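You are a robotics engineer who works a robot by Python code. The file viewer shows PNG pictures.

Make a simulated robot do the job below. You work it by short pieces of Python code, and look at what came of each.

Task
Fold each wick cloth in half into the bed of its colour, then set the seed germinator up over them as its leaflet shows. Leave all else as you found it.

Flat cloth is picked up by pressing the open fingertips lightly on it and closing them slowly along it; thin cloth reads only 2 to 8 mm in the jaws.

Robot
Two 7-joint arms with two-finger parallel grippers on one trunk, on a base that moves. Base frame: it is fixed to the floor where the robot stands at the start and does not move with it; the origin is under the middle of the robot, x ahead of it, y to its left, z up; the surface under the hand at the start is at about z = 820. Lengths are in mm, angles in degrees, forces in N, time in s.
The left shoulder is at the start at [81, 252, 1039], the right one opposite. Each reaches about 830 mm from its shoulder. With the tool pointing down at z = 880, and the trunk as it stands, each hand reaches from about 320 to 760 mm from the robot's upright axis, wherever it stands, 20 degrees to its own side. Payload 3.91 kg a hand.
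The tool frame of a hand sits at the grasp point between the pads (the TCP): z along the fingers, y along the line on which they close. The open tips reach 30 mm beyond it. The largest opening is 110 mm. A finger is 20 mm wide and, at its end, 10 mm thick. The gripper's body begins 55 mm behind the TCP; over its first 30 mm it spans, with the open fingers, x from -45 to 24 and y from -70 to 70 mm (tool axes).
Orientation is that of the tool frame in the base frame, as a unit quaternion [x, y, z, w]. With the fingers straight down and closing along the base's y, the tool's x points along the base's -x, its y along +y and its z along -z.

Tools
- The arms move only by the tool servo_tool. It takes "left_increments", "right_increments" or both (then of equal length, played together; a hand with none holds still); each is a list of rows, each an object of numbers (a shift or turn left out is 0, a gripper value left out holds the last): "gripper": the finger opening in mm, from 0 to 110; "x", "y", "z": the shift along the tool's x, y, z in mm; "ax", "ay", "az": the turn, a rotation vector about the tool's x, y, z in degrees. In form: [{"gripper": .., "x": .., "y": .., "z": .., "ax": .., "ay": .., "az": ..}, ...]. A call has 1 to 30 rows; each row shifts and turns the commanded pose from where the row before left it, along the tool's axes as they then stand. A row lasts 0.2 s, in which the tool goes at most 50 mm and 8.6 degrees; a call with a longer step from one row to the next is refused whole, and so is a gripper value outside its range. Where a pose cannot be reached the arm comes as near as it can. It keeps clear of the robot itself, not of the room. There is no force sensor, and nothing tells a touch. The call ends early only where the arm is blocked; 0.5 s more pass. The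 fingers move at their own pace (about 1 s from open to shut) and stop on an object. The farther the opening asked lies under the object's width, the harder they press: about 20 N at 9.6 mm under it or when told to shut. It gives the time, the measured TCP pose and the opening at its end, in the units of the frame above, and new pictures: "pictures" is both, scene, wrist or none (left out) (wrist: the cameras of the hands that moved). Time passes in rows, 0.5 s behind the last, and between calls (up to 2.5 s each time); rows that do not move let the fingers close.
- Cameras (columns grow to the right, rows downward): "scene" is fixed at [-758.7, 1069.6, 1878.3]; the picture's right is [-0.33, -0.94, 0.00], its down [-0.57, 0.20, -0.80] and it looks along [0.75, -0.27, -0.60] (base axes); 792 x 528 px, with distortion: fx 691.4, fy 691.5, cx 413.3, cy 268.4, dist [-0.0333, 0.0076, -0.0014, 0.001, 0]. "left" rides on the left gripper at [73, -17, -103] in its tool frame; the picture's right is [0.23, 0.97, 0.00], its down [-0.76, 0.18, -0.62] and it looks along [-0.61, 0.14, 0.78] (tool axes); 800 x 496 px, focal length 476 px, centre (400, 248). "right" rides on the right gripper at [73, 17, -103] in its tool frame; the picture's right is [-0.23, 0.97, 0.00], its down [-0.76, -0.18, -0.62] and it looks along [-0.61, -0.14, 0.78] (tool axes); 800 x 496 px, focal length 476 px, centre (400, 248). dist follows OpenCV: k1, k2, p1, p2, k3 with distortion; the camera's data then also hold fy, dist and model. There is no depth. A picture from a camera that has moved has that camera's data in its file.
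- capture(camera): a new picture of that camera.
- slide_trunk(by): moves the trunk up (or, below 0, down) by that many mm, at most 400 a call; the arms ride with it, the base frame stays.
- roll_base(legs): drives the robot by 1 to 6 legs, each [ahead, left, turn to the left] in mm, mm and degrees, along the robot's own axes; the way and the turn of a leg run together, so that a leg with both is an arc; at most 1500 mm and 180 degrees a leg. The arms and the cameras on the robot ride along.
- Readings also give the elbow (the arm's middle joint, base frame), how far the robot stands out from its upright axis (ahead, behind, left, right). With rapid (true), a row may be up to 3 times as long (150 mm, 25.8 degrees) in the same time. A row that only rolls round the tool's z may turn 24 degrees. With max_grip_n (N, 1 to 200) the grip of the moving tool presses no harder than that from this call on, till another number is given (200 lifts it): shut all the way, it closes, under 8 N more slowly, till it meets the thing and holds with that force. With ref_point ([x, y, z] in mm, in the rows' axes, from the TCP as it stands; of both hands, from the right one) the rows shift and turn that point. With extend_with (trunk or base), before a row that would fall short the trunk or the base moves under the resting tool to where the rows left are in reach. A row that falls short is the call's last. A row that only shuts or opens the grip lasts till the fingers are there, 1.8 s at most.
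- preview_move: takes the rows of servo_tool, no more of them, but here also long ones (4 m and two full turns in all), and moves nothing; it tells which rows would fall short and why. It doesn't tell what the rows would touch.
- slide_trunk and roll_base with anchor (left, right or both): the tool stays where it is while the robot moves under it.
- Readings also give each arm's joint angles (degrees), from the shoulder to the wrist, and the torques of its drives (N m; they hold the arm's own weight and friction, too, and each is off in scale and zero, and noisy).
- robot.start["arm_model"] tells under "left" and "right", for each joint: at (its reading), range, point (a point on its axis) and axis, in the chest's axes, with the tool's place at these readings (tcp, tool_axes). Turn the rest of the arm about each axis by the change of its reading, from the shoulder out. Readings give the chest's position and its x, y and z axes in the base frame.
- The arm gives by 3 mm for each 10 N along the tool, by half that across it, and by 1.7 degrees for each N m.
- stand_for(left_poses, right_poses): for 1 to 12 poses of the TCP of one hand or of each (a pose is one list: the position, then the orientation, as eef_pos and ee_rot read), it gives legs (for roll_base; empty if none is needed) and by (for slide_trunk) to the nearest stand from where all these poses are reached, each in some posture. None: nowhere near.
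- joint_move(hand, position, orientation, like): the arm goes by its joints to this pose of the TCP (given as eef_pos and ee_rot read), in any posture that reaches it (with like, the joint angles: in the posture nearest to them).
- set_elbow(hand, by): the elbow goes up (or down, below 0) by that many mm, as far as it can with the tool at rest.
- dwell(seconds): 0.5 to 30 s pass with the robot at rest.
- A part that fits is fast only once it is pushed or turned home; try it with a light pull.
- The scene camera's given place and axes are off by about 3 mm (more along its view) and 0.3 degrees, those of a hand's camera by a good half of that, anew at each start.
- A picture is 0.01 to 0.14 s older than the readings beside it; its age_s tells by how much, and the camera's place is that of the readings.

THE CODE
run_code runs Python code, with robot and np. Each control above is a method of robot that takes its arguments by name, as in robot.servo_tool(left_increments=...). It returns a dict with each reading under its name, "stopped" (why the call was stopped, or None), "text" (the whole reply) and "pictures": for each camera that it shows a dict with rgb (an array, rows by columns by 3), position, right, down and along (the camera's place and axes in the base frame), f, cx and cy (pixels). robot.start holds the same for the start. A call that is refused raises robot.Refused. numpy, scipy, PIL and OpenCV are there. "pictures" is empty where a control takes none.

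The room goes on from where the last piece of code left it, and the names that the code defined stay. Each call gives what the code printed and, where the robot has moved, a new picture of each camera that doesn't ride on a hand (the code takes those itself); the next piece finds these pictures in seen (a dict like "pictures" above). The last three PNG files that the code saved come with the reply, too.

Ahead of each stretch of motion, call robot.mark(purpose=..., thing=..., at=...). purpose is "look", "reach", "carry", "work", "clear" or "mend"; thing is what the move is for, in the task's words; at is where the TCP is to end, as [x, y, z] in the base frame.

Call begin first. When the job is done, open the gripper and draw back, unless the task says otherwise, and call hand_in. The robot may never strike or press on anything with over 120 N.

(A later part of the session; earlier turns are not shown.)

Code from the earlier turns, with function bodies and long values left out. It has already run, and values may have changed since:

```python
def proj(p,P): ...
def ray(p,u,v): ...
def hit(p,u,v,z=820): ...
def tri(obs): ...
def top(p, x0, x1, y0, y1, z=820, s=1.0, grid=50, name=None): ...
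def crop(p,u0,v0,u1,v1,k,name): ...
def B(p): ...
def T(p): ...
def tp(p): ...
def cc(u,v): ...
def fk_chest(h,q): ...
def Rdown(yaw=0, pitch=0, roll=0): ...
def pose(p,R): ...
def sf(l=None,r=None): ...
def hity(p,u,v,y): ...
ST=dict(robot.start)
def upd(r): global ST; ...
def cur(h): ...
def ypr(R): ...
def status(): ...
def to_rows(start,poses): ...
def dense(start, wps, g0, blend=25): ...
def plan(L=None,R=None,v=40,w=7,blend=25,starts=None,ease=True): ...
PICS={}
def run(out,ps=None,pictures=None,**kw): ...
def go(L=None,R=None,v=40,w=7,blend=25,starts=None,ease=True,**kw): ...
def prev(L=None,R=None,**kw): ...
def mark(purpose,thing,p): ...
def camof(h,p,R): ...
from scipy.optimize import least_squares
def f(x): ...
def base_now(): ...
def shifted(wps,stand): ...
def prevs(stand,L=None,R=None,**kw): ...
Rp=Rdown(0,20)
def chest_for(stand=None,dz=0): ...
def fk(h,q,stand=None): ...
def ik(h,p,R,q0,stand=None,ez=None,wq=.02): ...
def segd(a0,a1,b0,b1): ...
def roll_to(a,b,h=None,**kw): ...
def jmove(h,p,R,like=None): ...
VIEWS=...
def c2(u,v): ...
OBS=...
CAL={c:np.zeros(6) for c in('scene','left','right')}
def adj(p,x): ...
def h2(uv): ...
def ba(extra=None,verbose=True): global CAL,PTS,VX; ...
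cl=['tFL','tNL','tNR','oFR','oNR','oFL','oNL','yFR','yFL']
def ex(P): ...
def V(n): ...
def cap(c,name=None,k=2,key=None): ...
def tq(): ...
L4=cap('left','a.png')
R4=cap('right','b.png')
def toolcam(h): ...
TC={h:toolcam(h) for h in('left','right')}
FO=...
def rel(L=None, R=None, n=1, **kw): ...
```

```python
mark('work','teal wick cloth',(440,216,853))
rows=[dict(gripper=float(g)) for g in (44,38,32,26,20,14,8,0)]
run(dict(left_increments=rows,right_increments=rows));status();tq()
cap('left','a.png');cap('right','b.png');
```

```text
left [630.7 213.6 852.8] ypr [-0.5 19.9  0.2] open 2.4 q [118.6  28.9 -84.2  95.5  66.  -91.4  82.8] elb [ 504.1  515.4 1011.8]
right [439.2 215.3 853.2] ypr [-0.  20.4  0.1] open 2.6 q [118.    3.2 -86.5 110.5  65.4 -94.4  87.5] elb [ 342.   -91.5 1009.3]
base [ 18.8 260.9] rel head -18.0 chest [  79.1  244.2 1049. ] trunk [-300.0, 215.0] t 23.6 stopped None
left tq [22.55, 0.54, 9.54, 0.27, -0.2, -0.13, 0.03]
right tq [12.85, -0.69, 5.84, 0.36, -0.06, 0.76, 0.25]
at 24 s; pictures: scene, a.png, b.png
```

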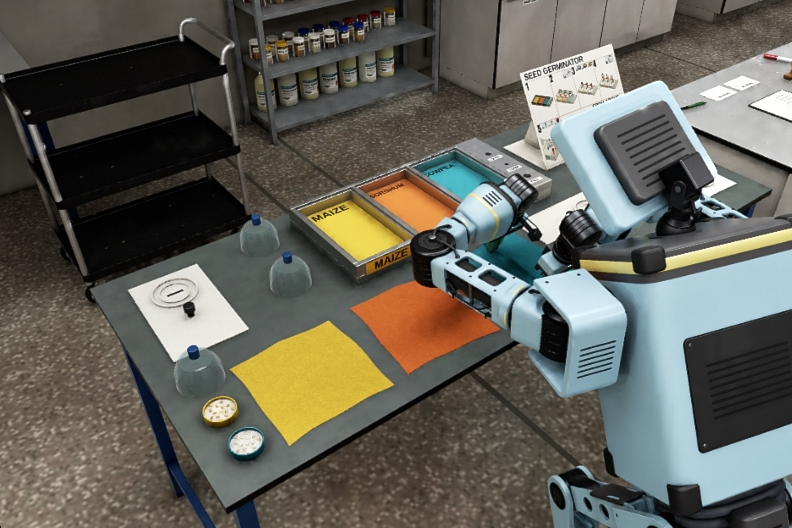

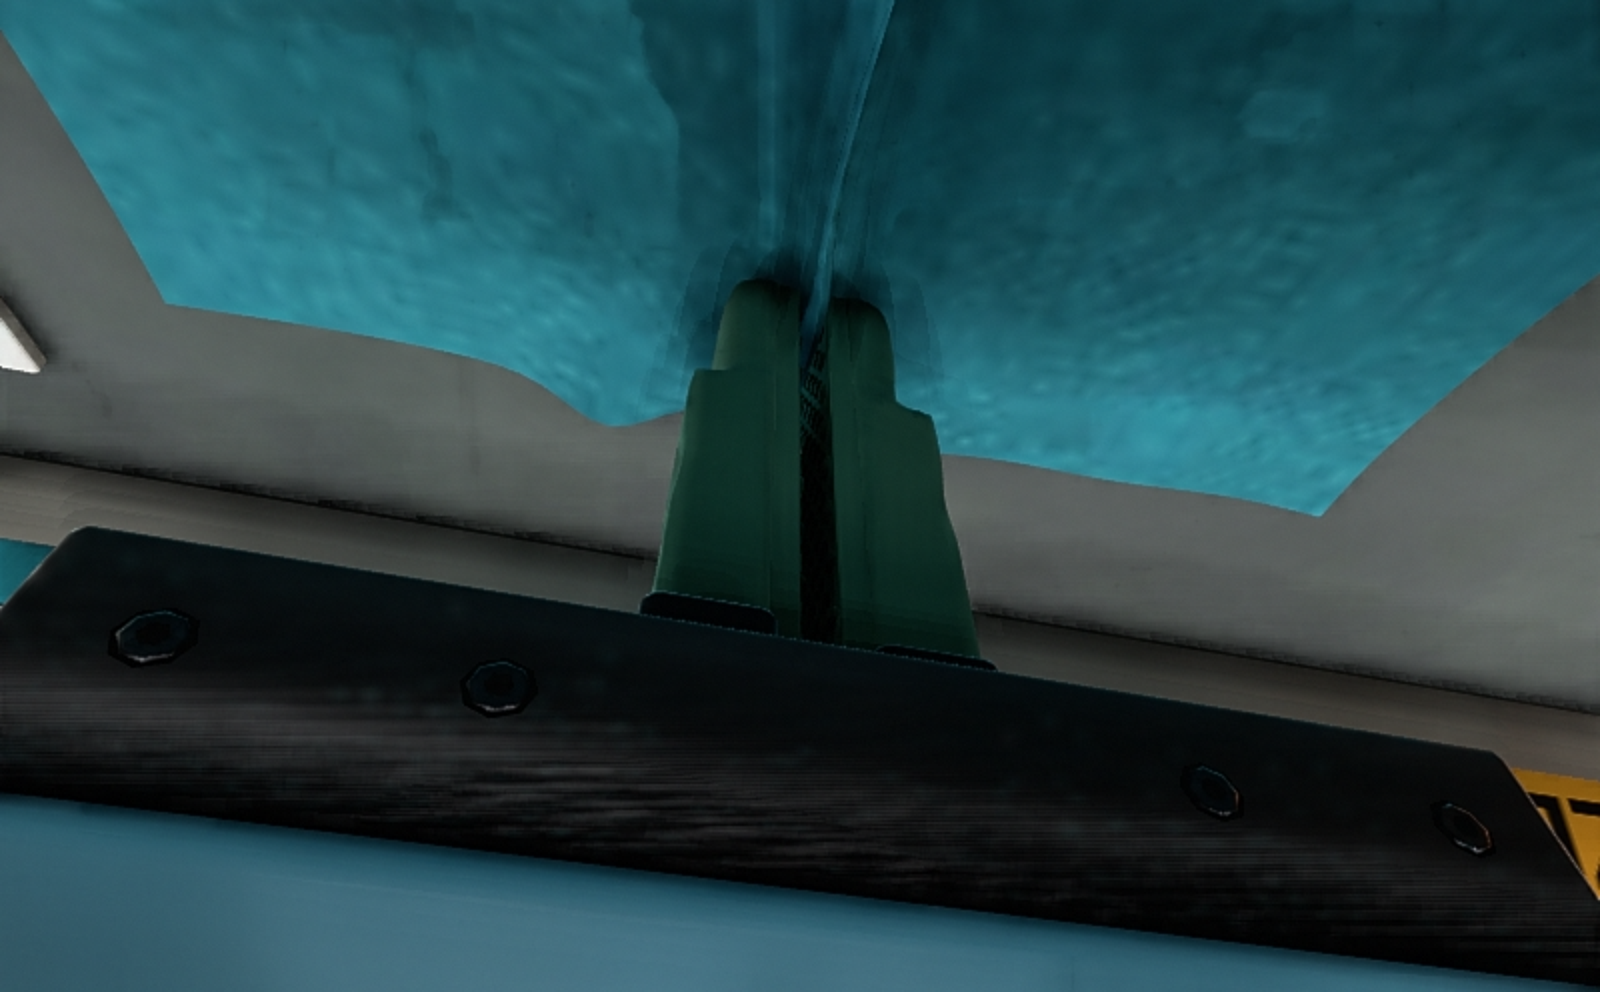

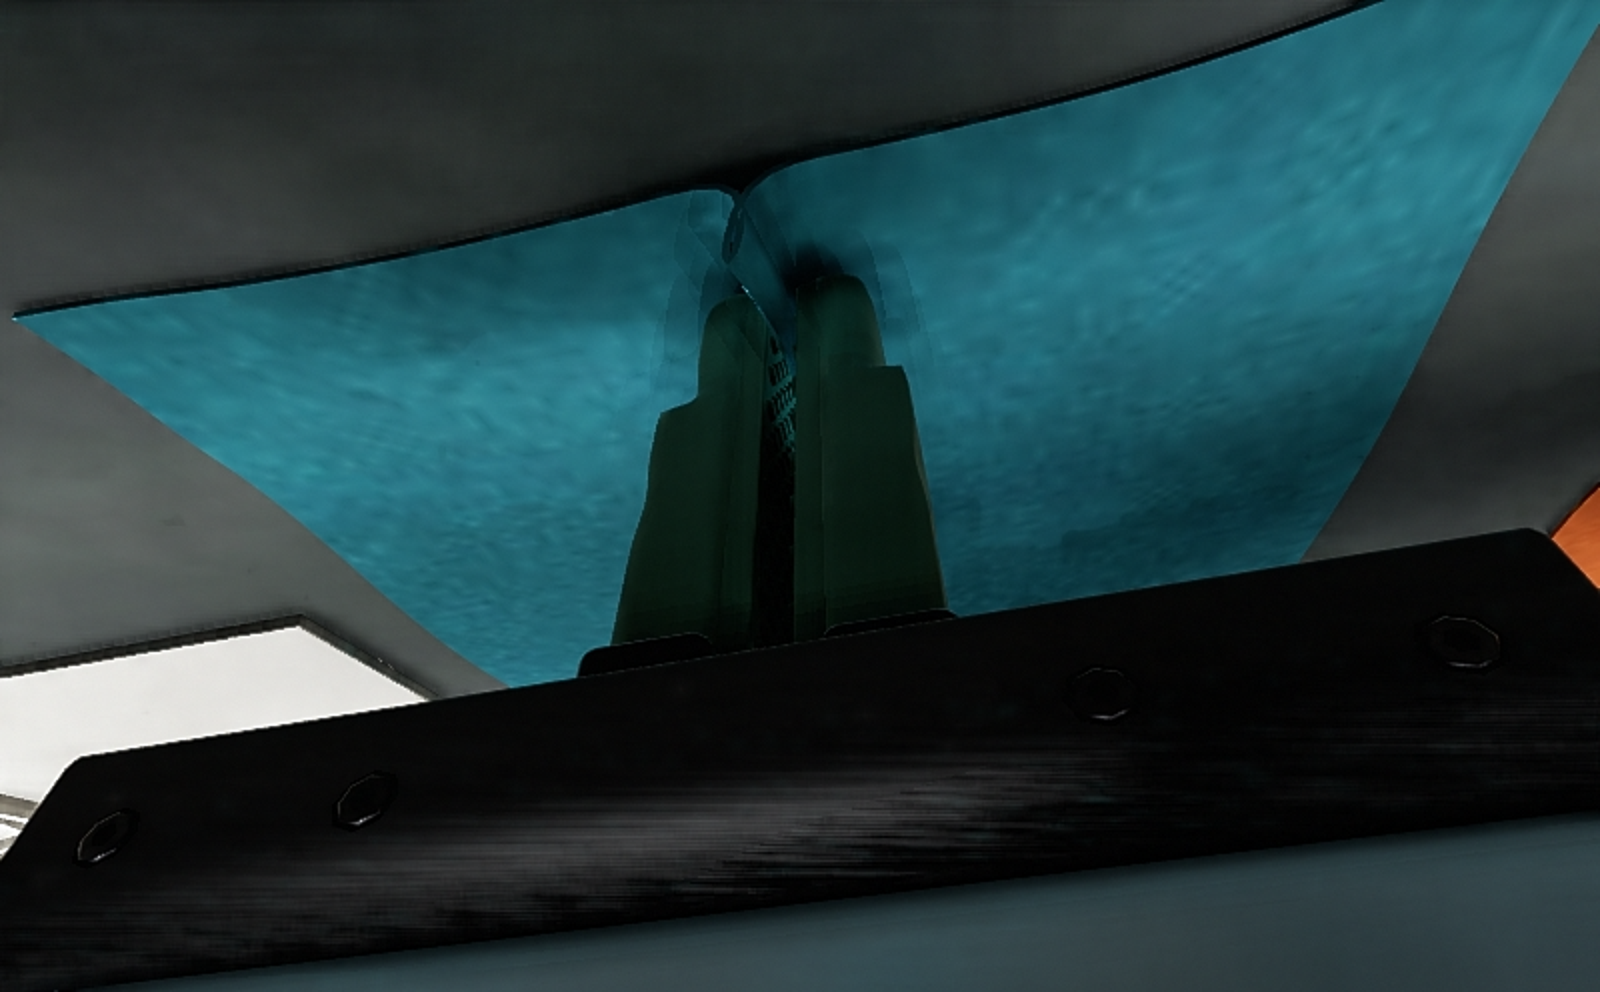

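```python
print(hit(PICS['left'],*h2((165,302)),823.5),hit(PICS['left'],*h2((1321,516)),823.5),hit(PICS['right'],*h2((13,317)),823.5))
print(hit(L4,*h2((36,270)),823.5),hit(L4,*h2((1386,533)),823.5))
mark('work','teal wick cloth',(440,216,1022))
rel((0,0,6),(0,0,6),n=1)
go(L=[((630,214,1022),Rp)],R=[((440,215,1022),Rp)],v=18)
status();tq()
cap('left','a.png');cap('right','b.png');s=cap('scene');crop(s,430,120,650,300,6,'c.png')
```

```text
[660.7 111.9 823.5] [659.4 324.  823.5] [413.3 109.3 823.5]
[658.6  92.2 823.5] [658.4 338.8 823.5]
left [ 630.   216.  1023.4] ypr [-0. 20. -0.] open 2.4 q [ 136.2   26.4  -79.7   88.6   80.8 -102.3   77.6] elb [ 499.   503.7 1111.3]
right [ 438.3  215.1 1023.1] ypr [ 0.  20.3  0.1] open 2.5 q [139.1   2.5 -75.5 103.2  88.3 -98.7  83.2] elb [ 327.8  -84.  1135.4]
base [ 18.8 260.9] rel head -18.0 chest [  80.2  246.3 1050.7] trunk [-300.0, 215.0] t 26.9 stopped None
left tq [25.24, 0.06, 10.95, -0.74, -0.5, 0.15, 0.07]
right tq [14.93, 2.26, 7.86, -2.27, -0.2, 0.19, 0.19]
at 28 s; pictures: scene, a.png, b.png, c.png
```

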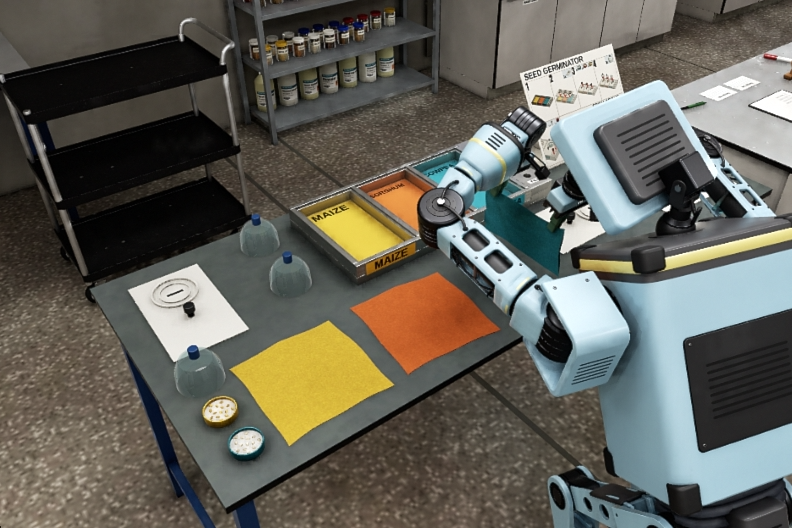

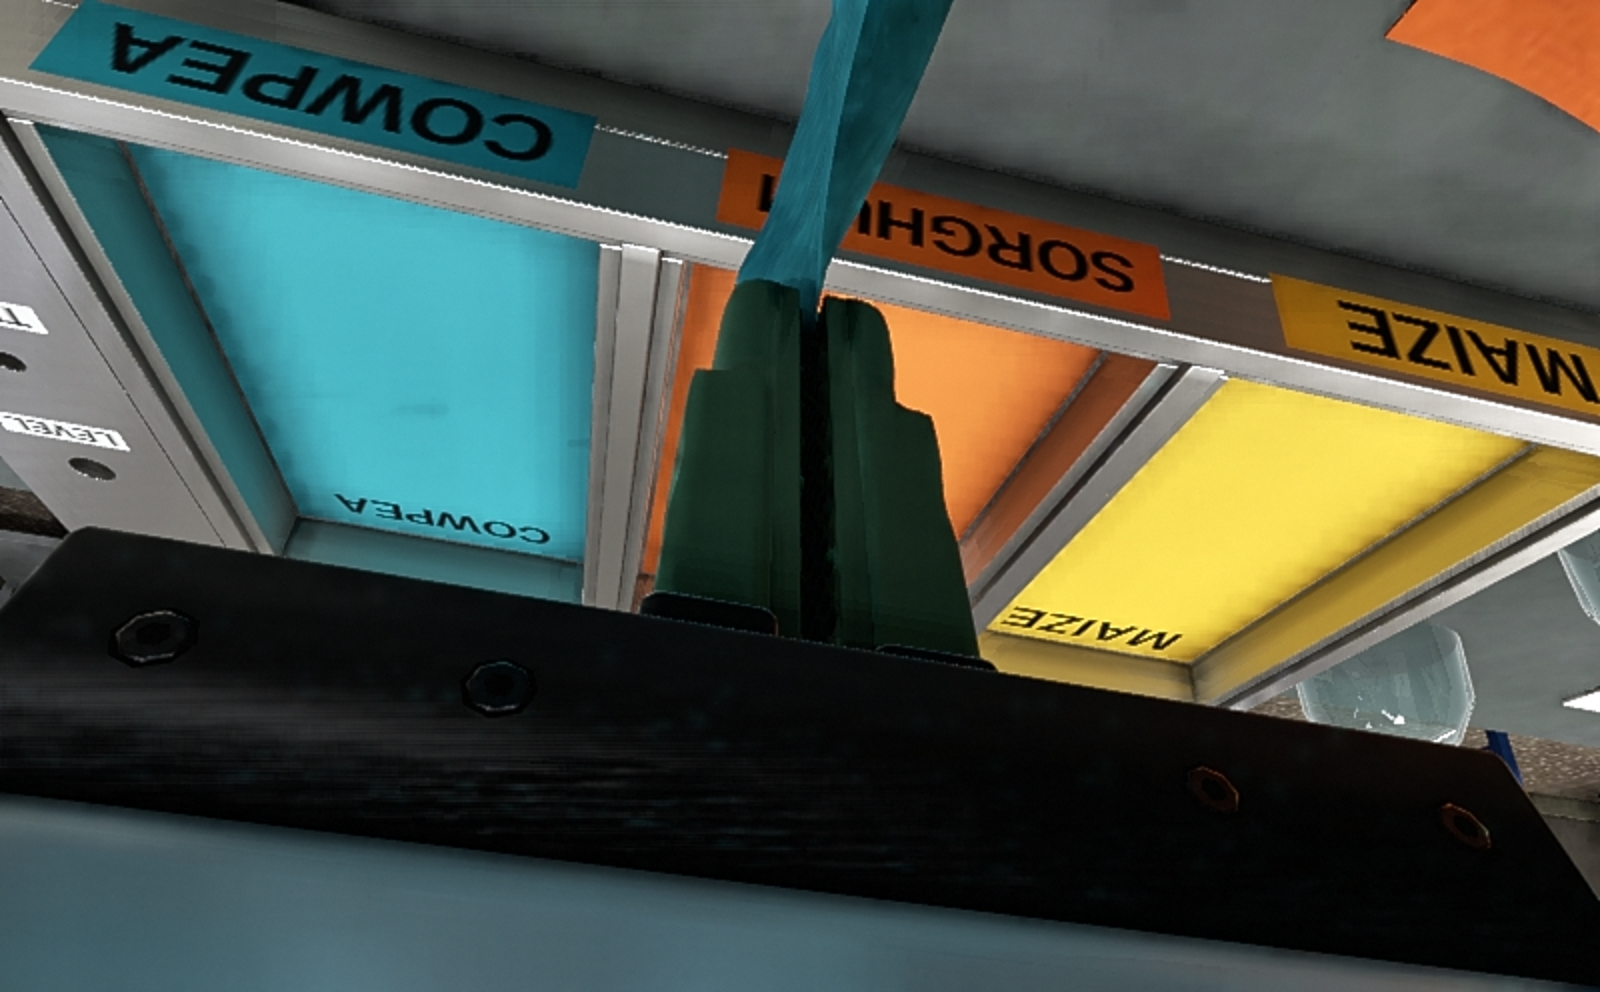

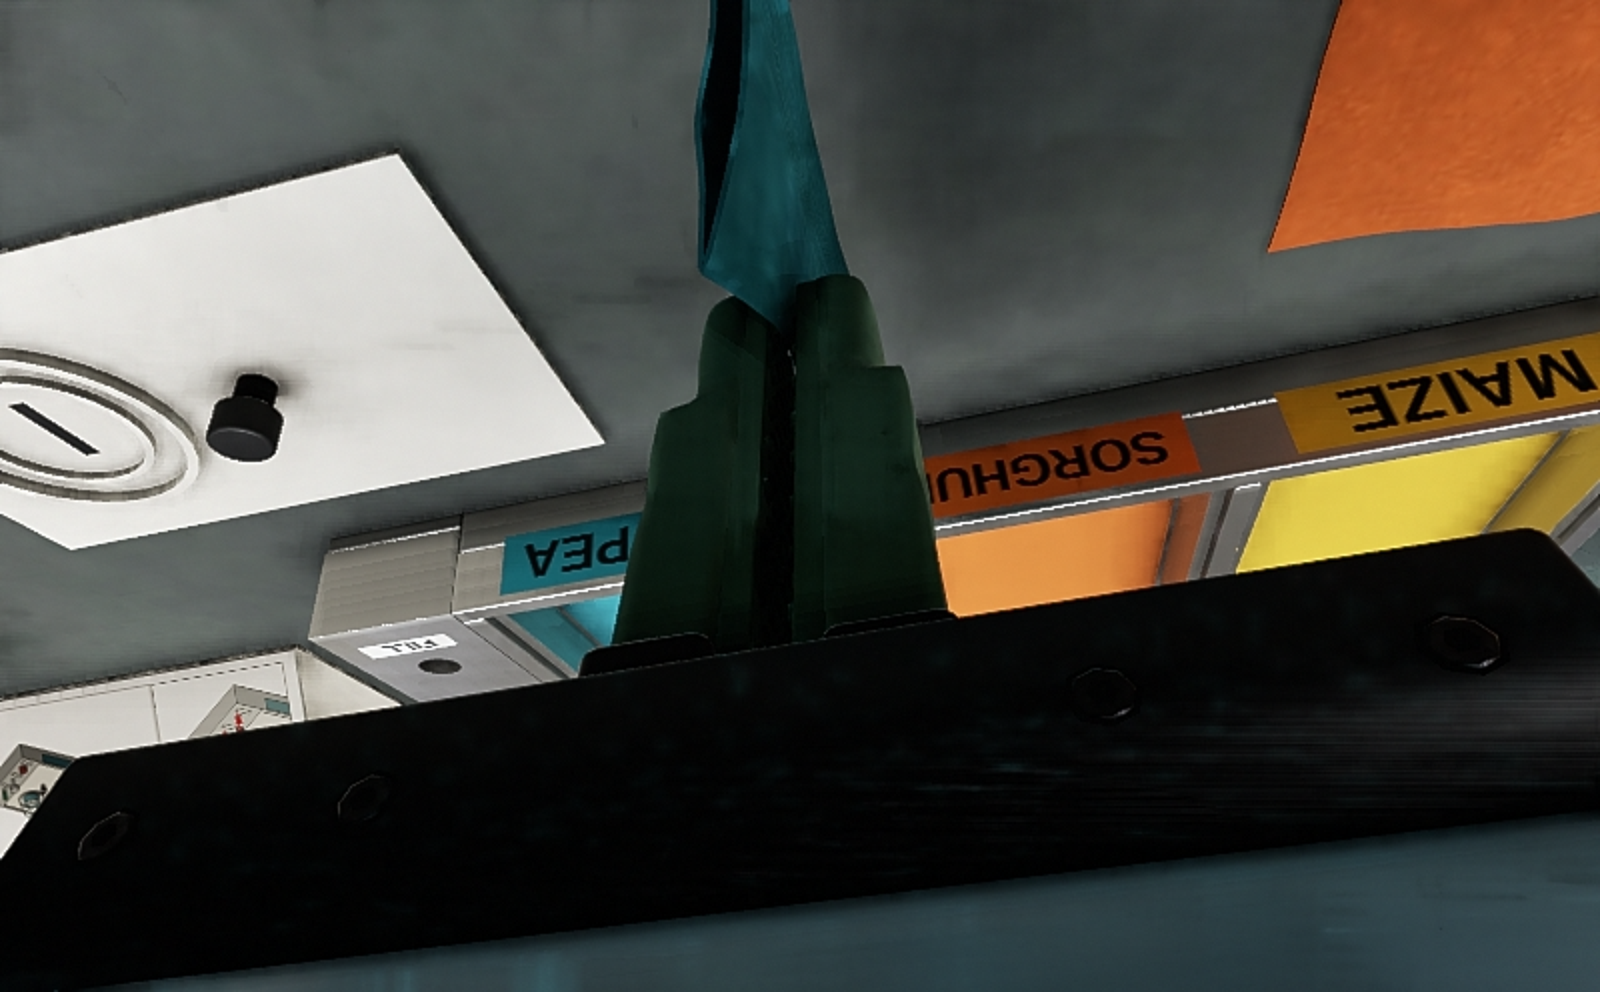

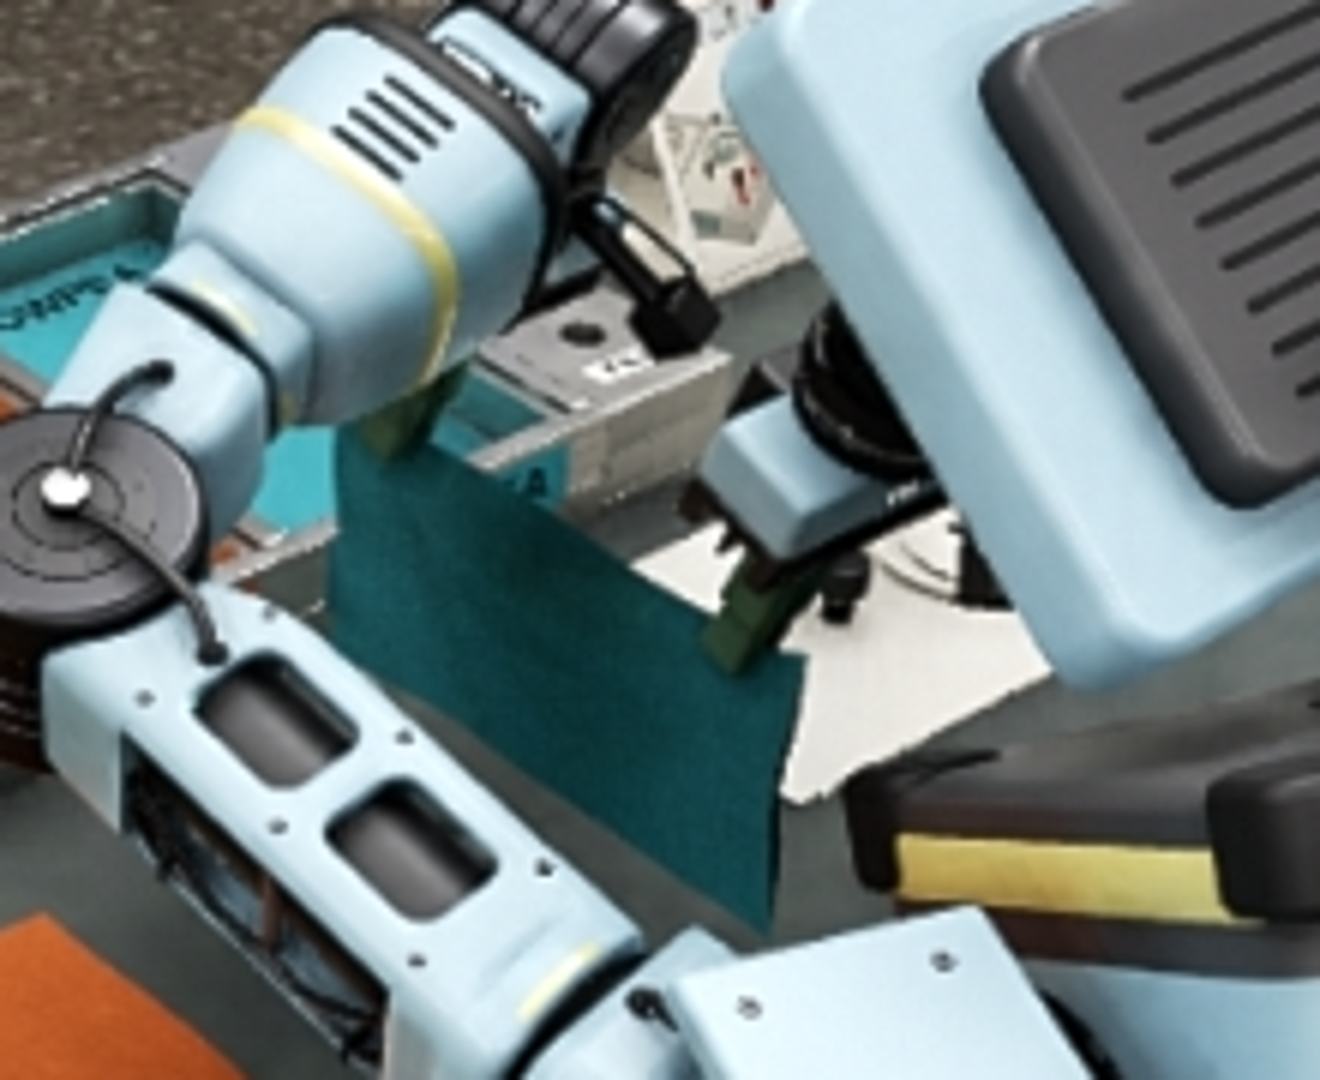

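```python
L5=PICS['left'];R5=PICS['right'];S2=PICS['scene']
def cq(u,v,u0,v0,k): return (u0+(u+.5)/k-.5,v0+(v+.5)/k-.5)
for uv in[(770,935),(806,655),(335,425),(328,640)]: print(hity(S2,*cq(*uv,430,120,6),215))
def addview(n,p): VIEWS[n]=(p['cam'],p['raw'])
addview('L5',L5);addview('R5',R5);addview('L4',L4);addview('R4',R4)
OBS['oFR'].update(L5=(1385,37),R5=(1268,252))
OBS['sBR'].update(L5=(728,150));OBS['sTR'].update(L5=(716,221));OBS['sBL'].update(L5=(1157,244),R5=(1180,412))
OBS['mBR'].update(L5=(1269,273),R5=(1274,392));OBS['mTR'].update(L5=(1287,345),R5=(1296,452))
OBS['hL'].update(L5=(91,468))
OBS['sTL']=dict(L3=(1233,592),L5=(1171,319),R5=(1200,471))
OBS['hF']=dict(R2=(1148,44),R5=(439,666))
OBS['p2NL']=dict(R3=(358,385),R5=(397,154),R4=(300,625))
OBS['p2FL']=dict(L3=(198,114),R5=(603,443))
OBS['p2FR']=dict(R5=(71,549),S0=(1180,378))
OBS['flT']=dict(L5=(298,518),S0=c2(1048,232))
OBS['flO']=dict(L2=(911,652),S0=c2(752,345));OBS.pop('flO')
OBS['cTR']=dict(L5=(29,68),R5=(500,594),L2=(2,119))
OBS['cTL']=dict(L5=(577,190),L2=(574,241))
def ex(P):
    z=np.array([P[n][2] for n in cl]);return np.r_[(z-823.3)/.7]
ba(ex)
top(V('L5'),700,1080,-120,600,z=844,s=2.2,grid=20,name='a.png');
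```

```text
[411.2 215.  882.9]
[ 415.4  215.  1011.9]
[672.6 215.  987.1]
[667.3 215.  883.1]
  res oNR S0 [ 1.2 -0.2]
  res p2FR S0 [-1.4  0.2]
scene [0.5, -0.07, 3.61, -0.38, -0.08, -0.02]
left [1.35, -0.97, -3.05, -0.07, 0.12, -0.07]
right [0.77, 0.03, -1.24, -0.04, 0.02, -0.05]
tFL [660.5 338.9 824.6]
tNL [409.2 341.3 823. ]
tNR [410.6  92.6 823.2]
oFR [651.8 380.9 823.2]
oNR [401.  400.6 822.9]
oFL [666.9 629.7 823.4]
oNL [417.1 648.6 823.3]
yFR [661.4 691.  823.2]
yFL [655.9 939.3 823.3]
sBR [727.8 200.6 842.9]
sTR [727.2 200.8 876.3]
sBL [725.8 349.1 843.2]
mBR [726.7 391.7 842.7]
mTR [726.5 390.9 876.3]
hL [953.7 -58.1 880.2]
hT [874.4 -57.6 879.8]
lfTL [ 993.5 -201.6 1085.2]
lfTR [ 996.4 -624.1 1085. ]
p2NR [ 515.6 -223.7  822.4]
sTL [725.9 348.8 876.7]
hF [789.6 -58.5 880. ]
p2NL [514.6  78.1 823.8]
p2FL [691.1  78.1 822.9]
p2FR [ 687.6 -217.2  826.2]
flT [1037.5    3.3  847.9]
cTR [729.2   9.2 874.6]
cTL [735.5 157.2 867.8]
cost 36.705416121786136
at 28 s; pictures: a.png
```

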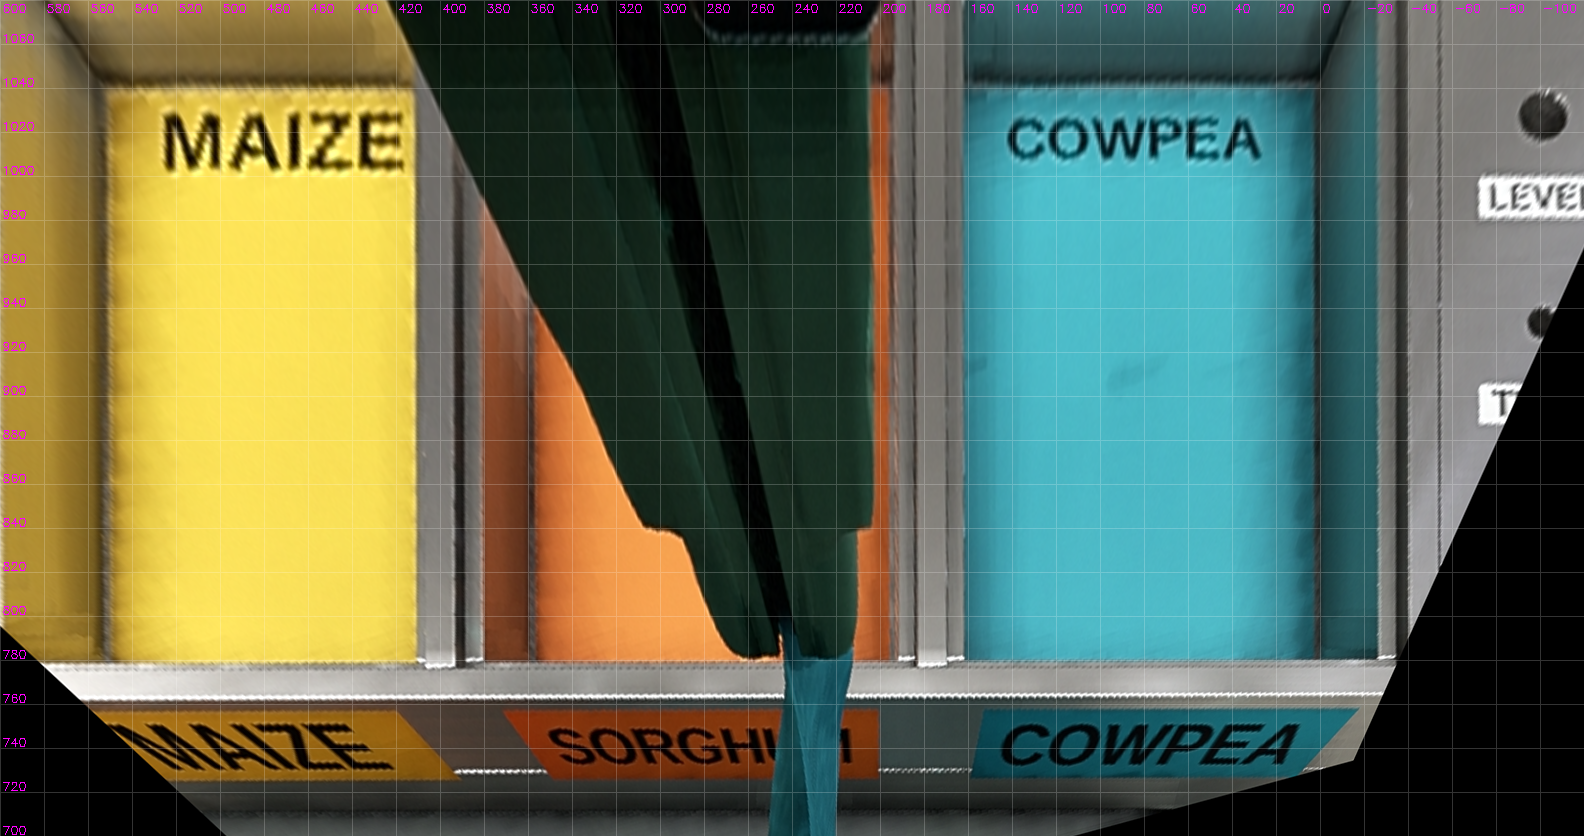

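```python
def laypath(bc,aN,aF,roll=8,hang=110):
    # (lateral offset of the tips from the bed's middle, height of the tips, share of roll)
    pts=[(110,886+hang,0),(95,866+hang,0),(80,856+hang,0),(45,835+hang,0),(5,805+hang,.3),(-25,880,.7),(-46,855,1)]
    L=[];R=[]
    for u,z,k in pts:
        Rr=Rdown(0,20,roll*k);off=np.array([0,-30*np.sin(np.radians(roll*k)),30])
        L.append((np.array([aF,bc+u,z])+off,Rr));R.append((np.array([aN,bc+u,z])+off,Rr))
    return L,R
Lw,Rw=laypath(85,789.5,981)
for st in[(252,160,-17.9),(252,150,-17.9)]:
    da=st[0]-18.8;db=st[1]-264
    print(st,'hands after roll',630+da,215+db)
    prevs(st,L=[((981,195,1038),Rp)]+Lw,R=[((789.5,195,1038),Rp)]+Rw,v=30)
```

```text
(252, 160, -17.9) hands after roll 863.2 111
14 rows: right hand would fall short: row 5, 6 (row 5: the arm would meet the robot's body; short by 28.0 mm and 0.0 degrees; another posture of the arm reaches the last pose; with extend_with the robot looks for a place from which the rows are in reach)
(252, 150, -17.9) hands after roll 863.2 101
14 rows: right hand would fall short: row 4, 5, 6 (row 4: the arm would meet the robot's body; short by 15.0 mm and 0.0 degrees; another posture of the arm reaches the last pose; with extend_with the robot looks for a place from which the rows are in reach)
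at 28 s; pictures: scene
```

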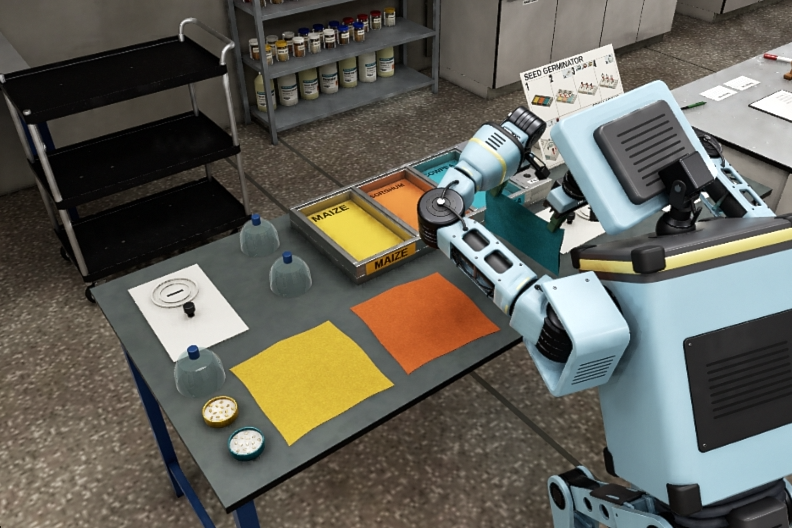

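```python
def prevq(stand,L=None,R=None,**kw):
    out,ps=plan(shifted(L,stand),shifted(R,stand),**kw);n=len(next(iter(out.values())))
    if n>30:
        idx=np.unique(np.linspace(0,n-1,30).astype(int))
        out={h+'_increments':to_rows(cur(h),[ps[h][i] for i in idx]) for h in ps}
    t=robot.preview_move(**out)['text']
    return f'{n} rows: '+' | '.join(x.split('; another')[0].split('; with extend')[0] for x in t.split('\n'))
print('left away',prevq((252,160,-17.9),L=[((900,400,1038),Rp)],R=[((789.5,195,1038),Rp)],v=30))
for st in[(252,170,-17.9),(252,180,-17.9),(252,190,-17.9),(262,150,-12),(262,165,-12),(270,140,-8),(270,160,-8)]:
    print(st,prevq(st,L=[((981,195,1036),Rp)]+Lw,R=[((789.5,195,1036),Rp)]+Rw,v=30))
```

```text
left away 11 rows: right hand would fall short: row 8, 9, 10, 11 (row 8: the arm would meet the robot's body; short by 8.0 mm and 0.0 degrees; no clear posture reaches the last pose from here; it does with the base 71.0 mm ahead and 71.0 to the left
(252, 170, -17.9) 14 rows: right hand would fall short: row 4, 5 (row 4: the arm would meet the robot's body; short by 6.0 mm and 0.0 degrees
(252, 180, -17.9) 14 rows: right hand would fall short: row 5 (row 5: the arm would meet the robot's body; short by 25.0 mm and 0.0 degrees
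(252, 190, -17.9) 13 rows: left hand would fall short: row 12, 13 (row 12: the arm is stretched; short by 5.0 mm and 0.0 degrees; no clear posture reaches the last pose from here; it does with the base 100.0 mm ahead and 0.0 to the left; it does with the tool turned by [9.0, -28.0, -4.0] degrees about the base axes | right hand would fall short: row 5 (row 5: the arm would meet the robot's body; short by 24.0 mm and 0.0 degrees
(262, 150, -12) 13 rows: left hand would fall short: row 13 (row 13: the arm would meet the robot's body; short by 8.0 mm and 1.0 degrees; no clear posture reaches the last pose from here; it does with the base 100.0 mm ahead and 0.0 to the left; it does with the tool turned by [6.0, -29.0, -4.0] degrees about the base axes
(262, 165, -12) 13 rows: left hand would fall short: row 12, 13 (row 12: the arm would meet the robot's body; short by 20.0 mm and 1.0 degrees; no clear posture reaches the last pose from here; it does with the base 100.0 mm ahead and 0.0 to the left; it does with the tool turned by [6.0, -29.0, -4.0] degrees about the base axes
(270, 140, -8) 13 rows: left hand would fall short: row 12, 13 (row 12: the arm would meet the robot's body; short by 22.0 mm and 1.0 degrees; no clear posture reaches the last pose from here; it does with the base 100.0 mm ahead and 0.0 to the left; it does with the tool turned by [4.0, -29.0, -4.0] degrees about the base axes
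(270, 160, -8) 13 rows: left hand would fall short: row 11, 12, 13 (row 11: the arm would meet the robot's body; short by 20.0 mm and 1.0 degrees; no clear posture reaches the last pose from here; it does with the base 100.0 mm ahead and 0.0 to the left; it does with the tool turned by [4.0, -29.0, -4.0] degrees about the base axes
at 28 s; pictures: scene
```

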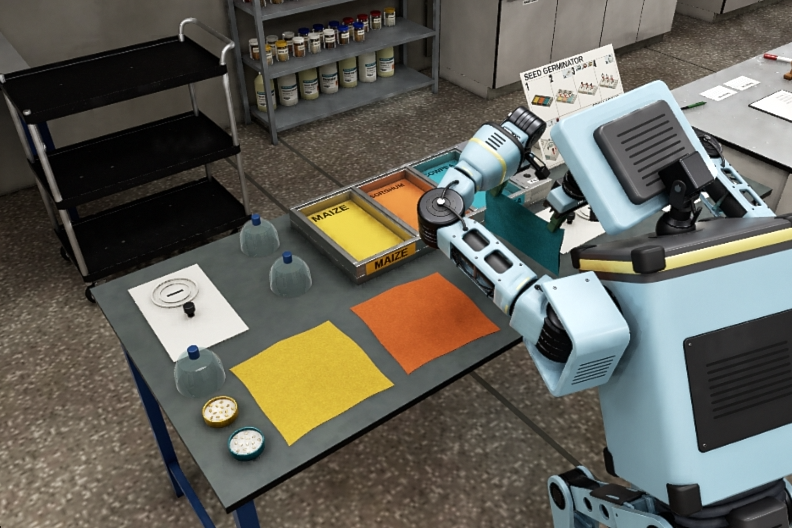

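```python
def tipR(tip,R): return (np.array(tip,float)-R@np.array([0,0,30.]),R)
def laypath(bc,aN,aF,rR=(20,12),rL=(0,0),hang=110,u0=110,ztop=1004):
    pts=[(u0,ztop,0),(u0,886+hang,0),(95,866+hang,0),(80,856+hang,0),(45,835+hang,0),(5,805+hang,.3),(-25,880,.7),(-46,857,1)]
    L=[];R=[]
    for u,z,k in pts:
        L.append(tipR((aF+10.26,bc+u,z+1.8),Rdown(0,20,rL[0]+(rL[1]-rL[0])*k)))
        R.append(tipR((aN+10.26,bc+u,z+1.8),Rdown(0,20,rR[0]+(rR[1]-rR[0])*k)))
    return L,R
for rR in[(12,12),(20,12)]:
  Lw,Rw=laypath(85,789.5,981,rR)
  for st in[(252,140,-17.9),(252,150,-17.9),(252,160,-17.9),(252,170,-17.9),(252,180,-17.9)]:
    print(rR,st,prevq(st,L=Lw,R=Rw,v=25))
```

```text
(12, 12) (252, 140, -17.9) 17 rows: right hand would fall short: row 6, 7 (row 6: the arm would meet the robot's body; short by 10.0 mm and 1.0 degrees
(12, 12) (252, 150, -17.9) 16 rows: right hand would fall short: row 6, 7 (row 6: the arm would meet the robot's body; short by 9.0 mm and 1.0 degrees
(12, 12) (252, 160, -17.9) 16 rows: every row is in reach
(12, 12) (252, 170, -17.9) 16 rows: every row is in reach
(12, 12) (252, 180, -17.9) 16 rows: every row is in reach
(20, 12) (252, 140, -17.9) 17 rows: every row is in reach
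(20, 12) (252, 150, -17.9) 16 rows: every row is in reach
(20, 12) (252, 160, -17.9) 16 rows: every row is in reach
(20, 12) (252, 170, -17.9) 16 rows: every row is in reach
(20, 12) (252, 180, -17.9) 16 rows: every row is in reach
at 28 s; pictures: scene
```

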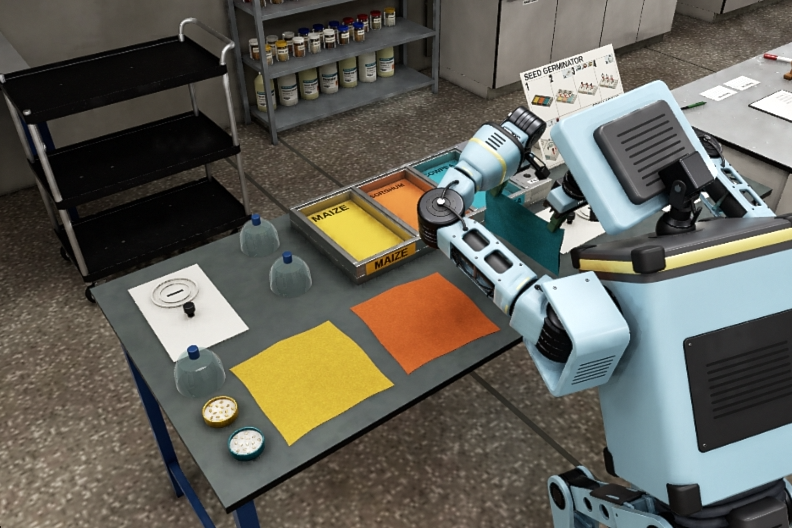

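```python
for uv in[(451,1016),(800,815),(1060,662)]: print(hit(V('S0'),*h2(uv),820.5))
for uv in[(82,544),(500,268),(934,3)]: print(hit(V('R0'),*h2(uv),820.5))
crop(V('R0'),250,0,500,150,6,'a.png')
for st in[(240,160,-17.9),(240,170,-17.9),(245,165,-17.9)]:
    Lw,Rw=laypath(85,789.5,981,(20,10));print(st,prevq(st,L=Lw,R=Rw,v=25))
```

```text
[ 356.4 1090.8  820.5]
[356.9 713.7 820.5]
[359.9 349.3 820.5]
[ 363.3 -664.4  820.5]
[ 359.3 -399.2  820.5]
[ 362.1 -217.8  820.5]
(240, 160, -17.9) 17 rows: every row is in reach
(240, 170, -17.9) 16 rows: every row is in reach
(245, 165, -17.9) 16 rows: every row is in reach
at 28 s; pictures: scene, a.png
```

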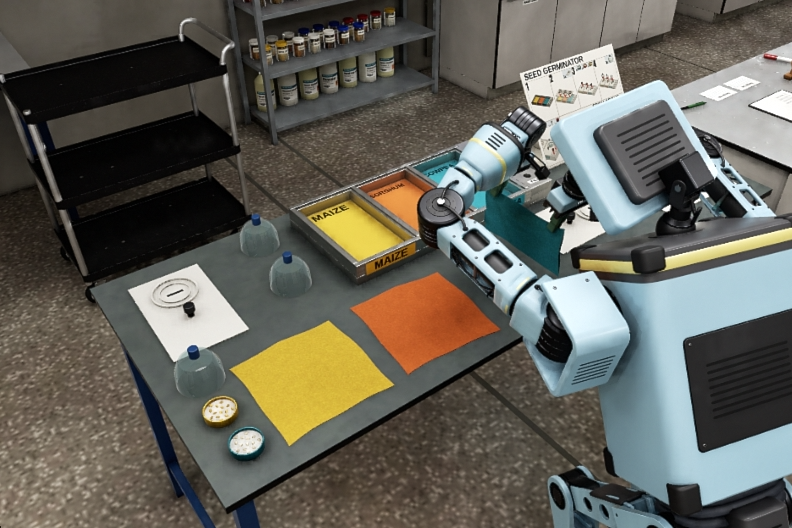

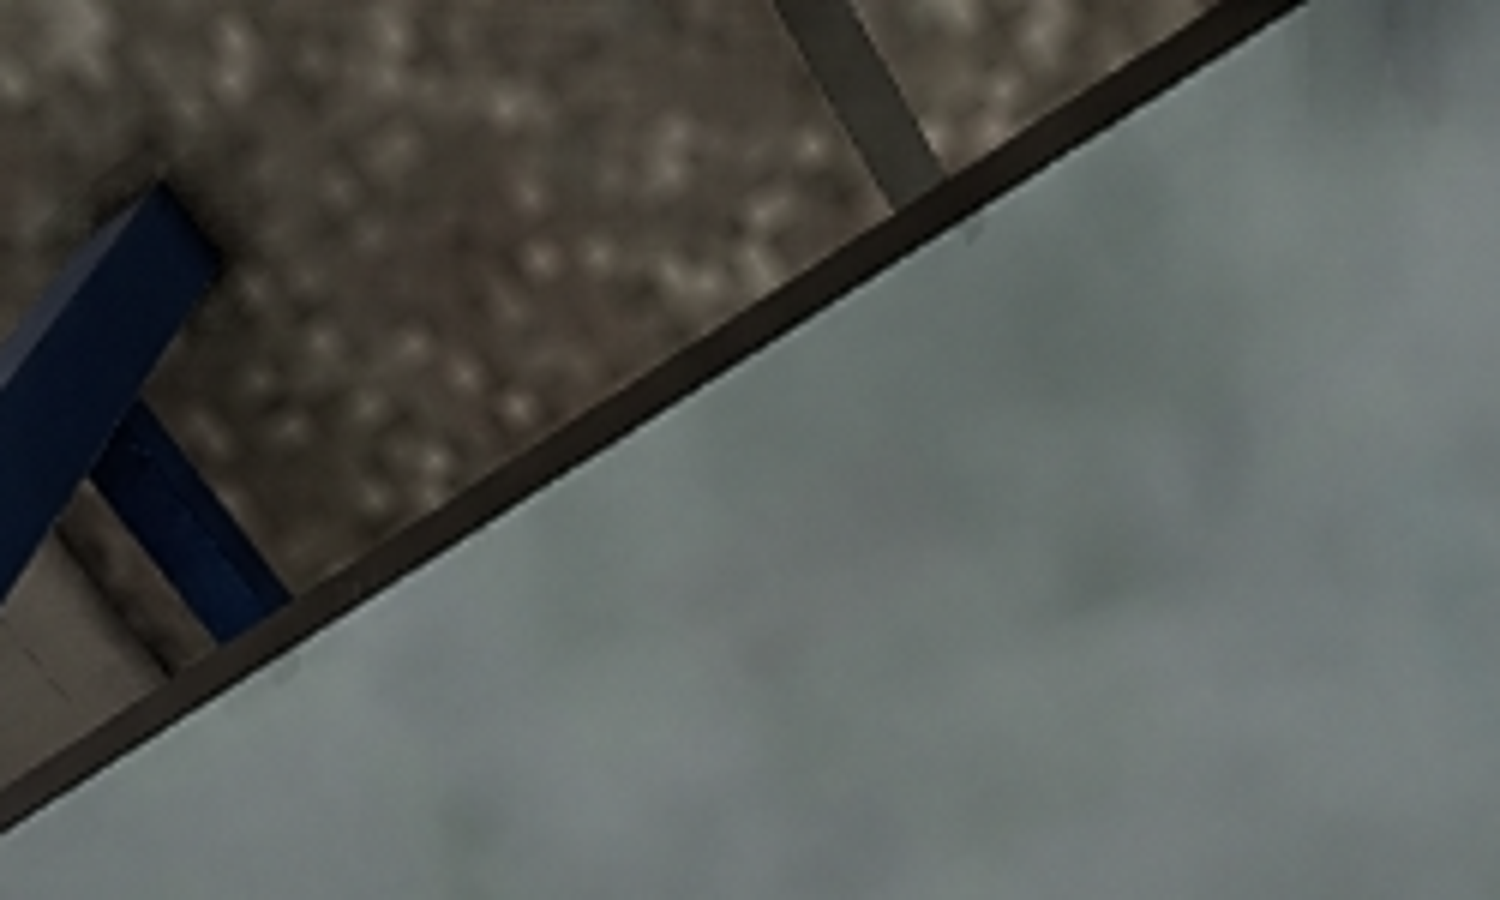

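```python
Lw,Rw=laypath(85,789.5,981,(20,10))
st=(245,165,-17.9)
mark('carry','teal wick cloth',Rw[-1][0])
l0=shifted(Lw[:1],st)[0];r0=shifted(Rw[:1],st)[0]
pl,pr=cur('left')[0],cur('right')[0]
go(L=[(pl+[25,15,13],Rp),l0],R=[(pr+[25,13,13],Rdown(0,20,4)),r0],v=25,w=5)
status()
roll_to(245,165)
status()
cap('left','a.png');cap('right','b.png');s=cap('scene');crop(s,360,80,620,280,6,'c.png')
```

```text
left [ 753.5  289.4 1031. ] ypr [ 0.  20.2  0.1] open 2.4 q [136.7  27.6 -81.2  63.3  77.5 -96.1  51.5] elb [ 498.7  512.4 1111.7]
right [ 564.5  281.7 1030.7] ypr [-0.4 19.7 20.2] open 2.5 q [132.9  -7.6 -72.2  72.   84.5 -82.3  66.9] elb [ 344.8  -31.5 1099.8]
base [ 18.8 260.9] rel head -18.0 chest [  78.4  245.7 1047.9] trunk [-300.0, 215.0] t 29.8 stopped None
left [ 976.7  194.2 1031.3] ypr [-0.  20.2 -0. ] open 2.4 q [136.7  27.7 -81.2  63.4  77.5 -96.1  51.5] elb [ 720.7  416.2 1109.3]
right [ 788.1  185.6 1029.2] ypr [-0.4 19.8 20. ] open 2.5 q [132.9  -7.6 -72.2  72.   84.5 -82.3  66.9] elb [ 568.9 -122.5 1099.6]
base [243.6 169. ] rel head -17.8 chest [ 301.8  151.4 1049.1] trunk [-299.0, 215.0] t 32.1 stopped None
at 34 s; pictures: scene, a.png, b.png, c.png
```

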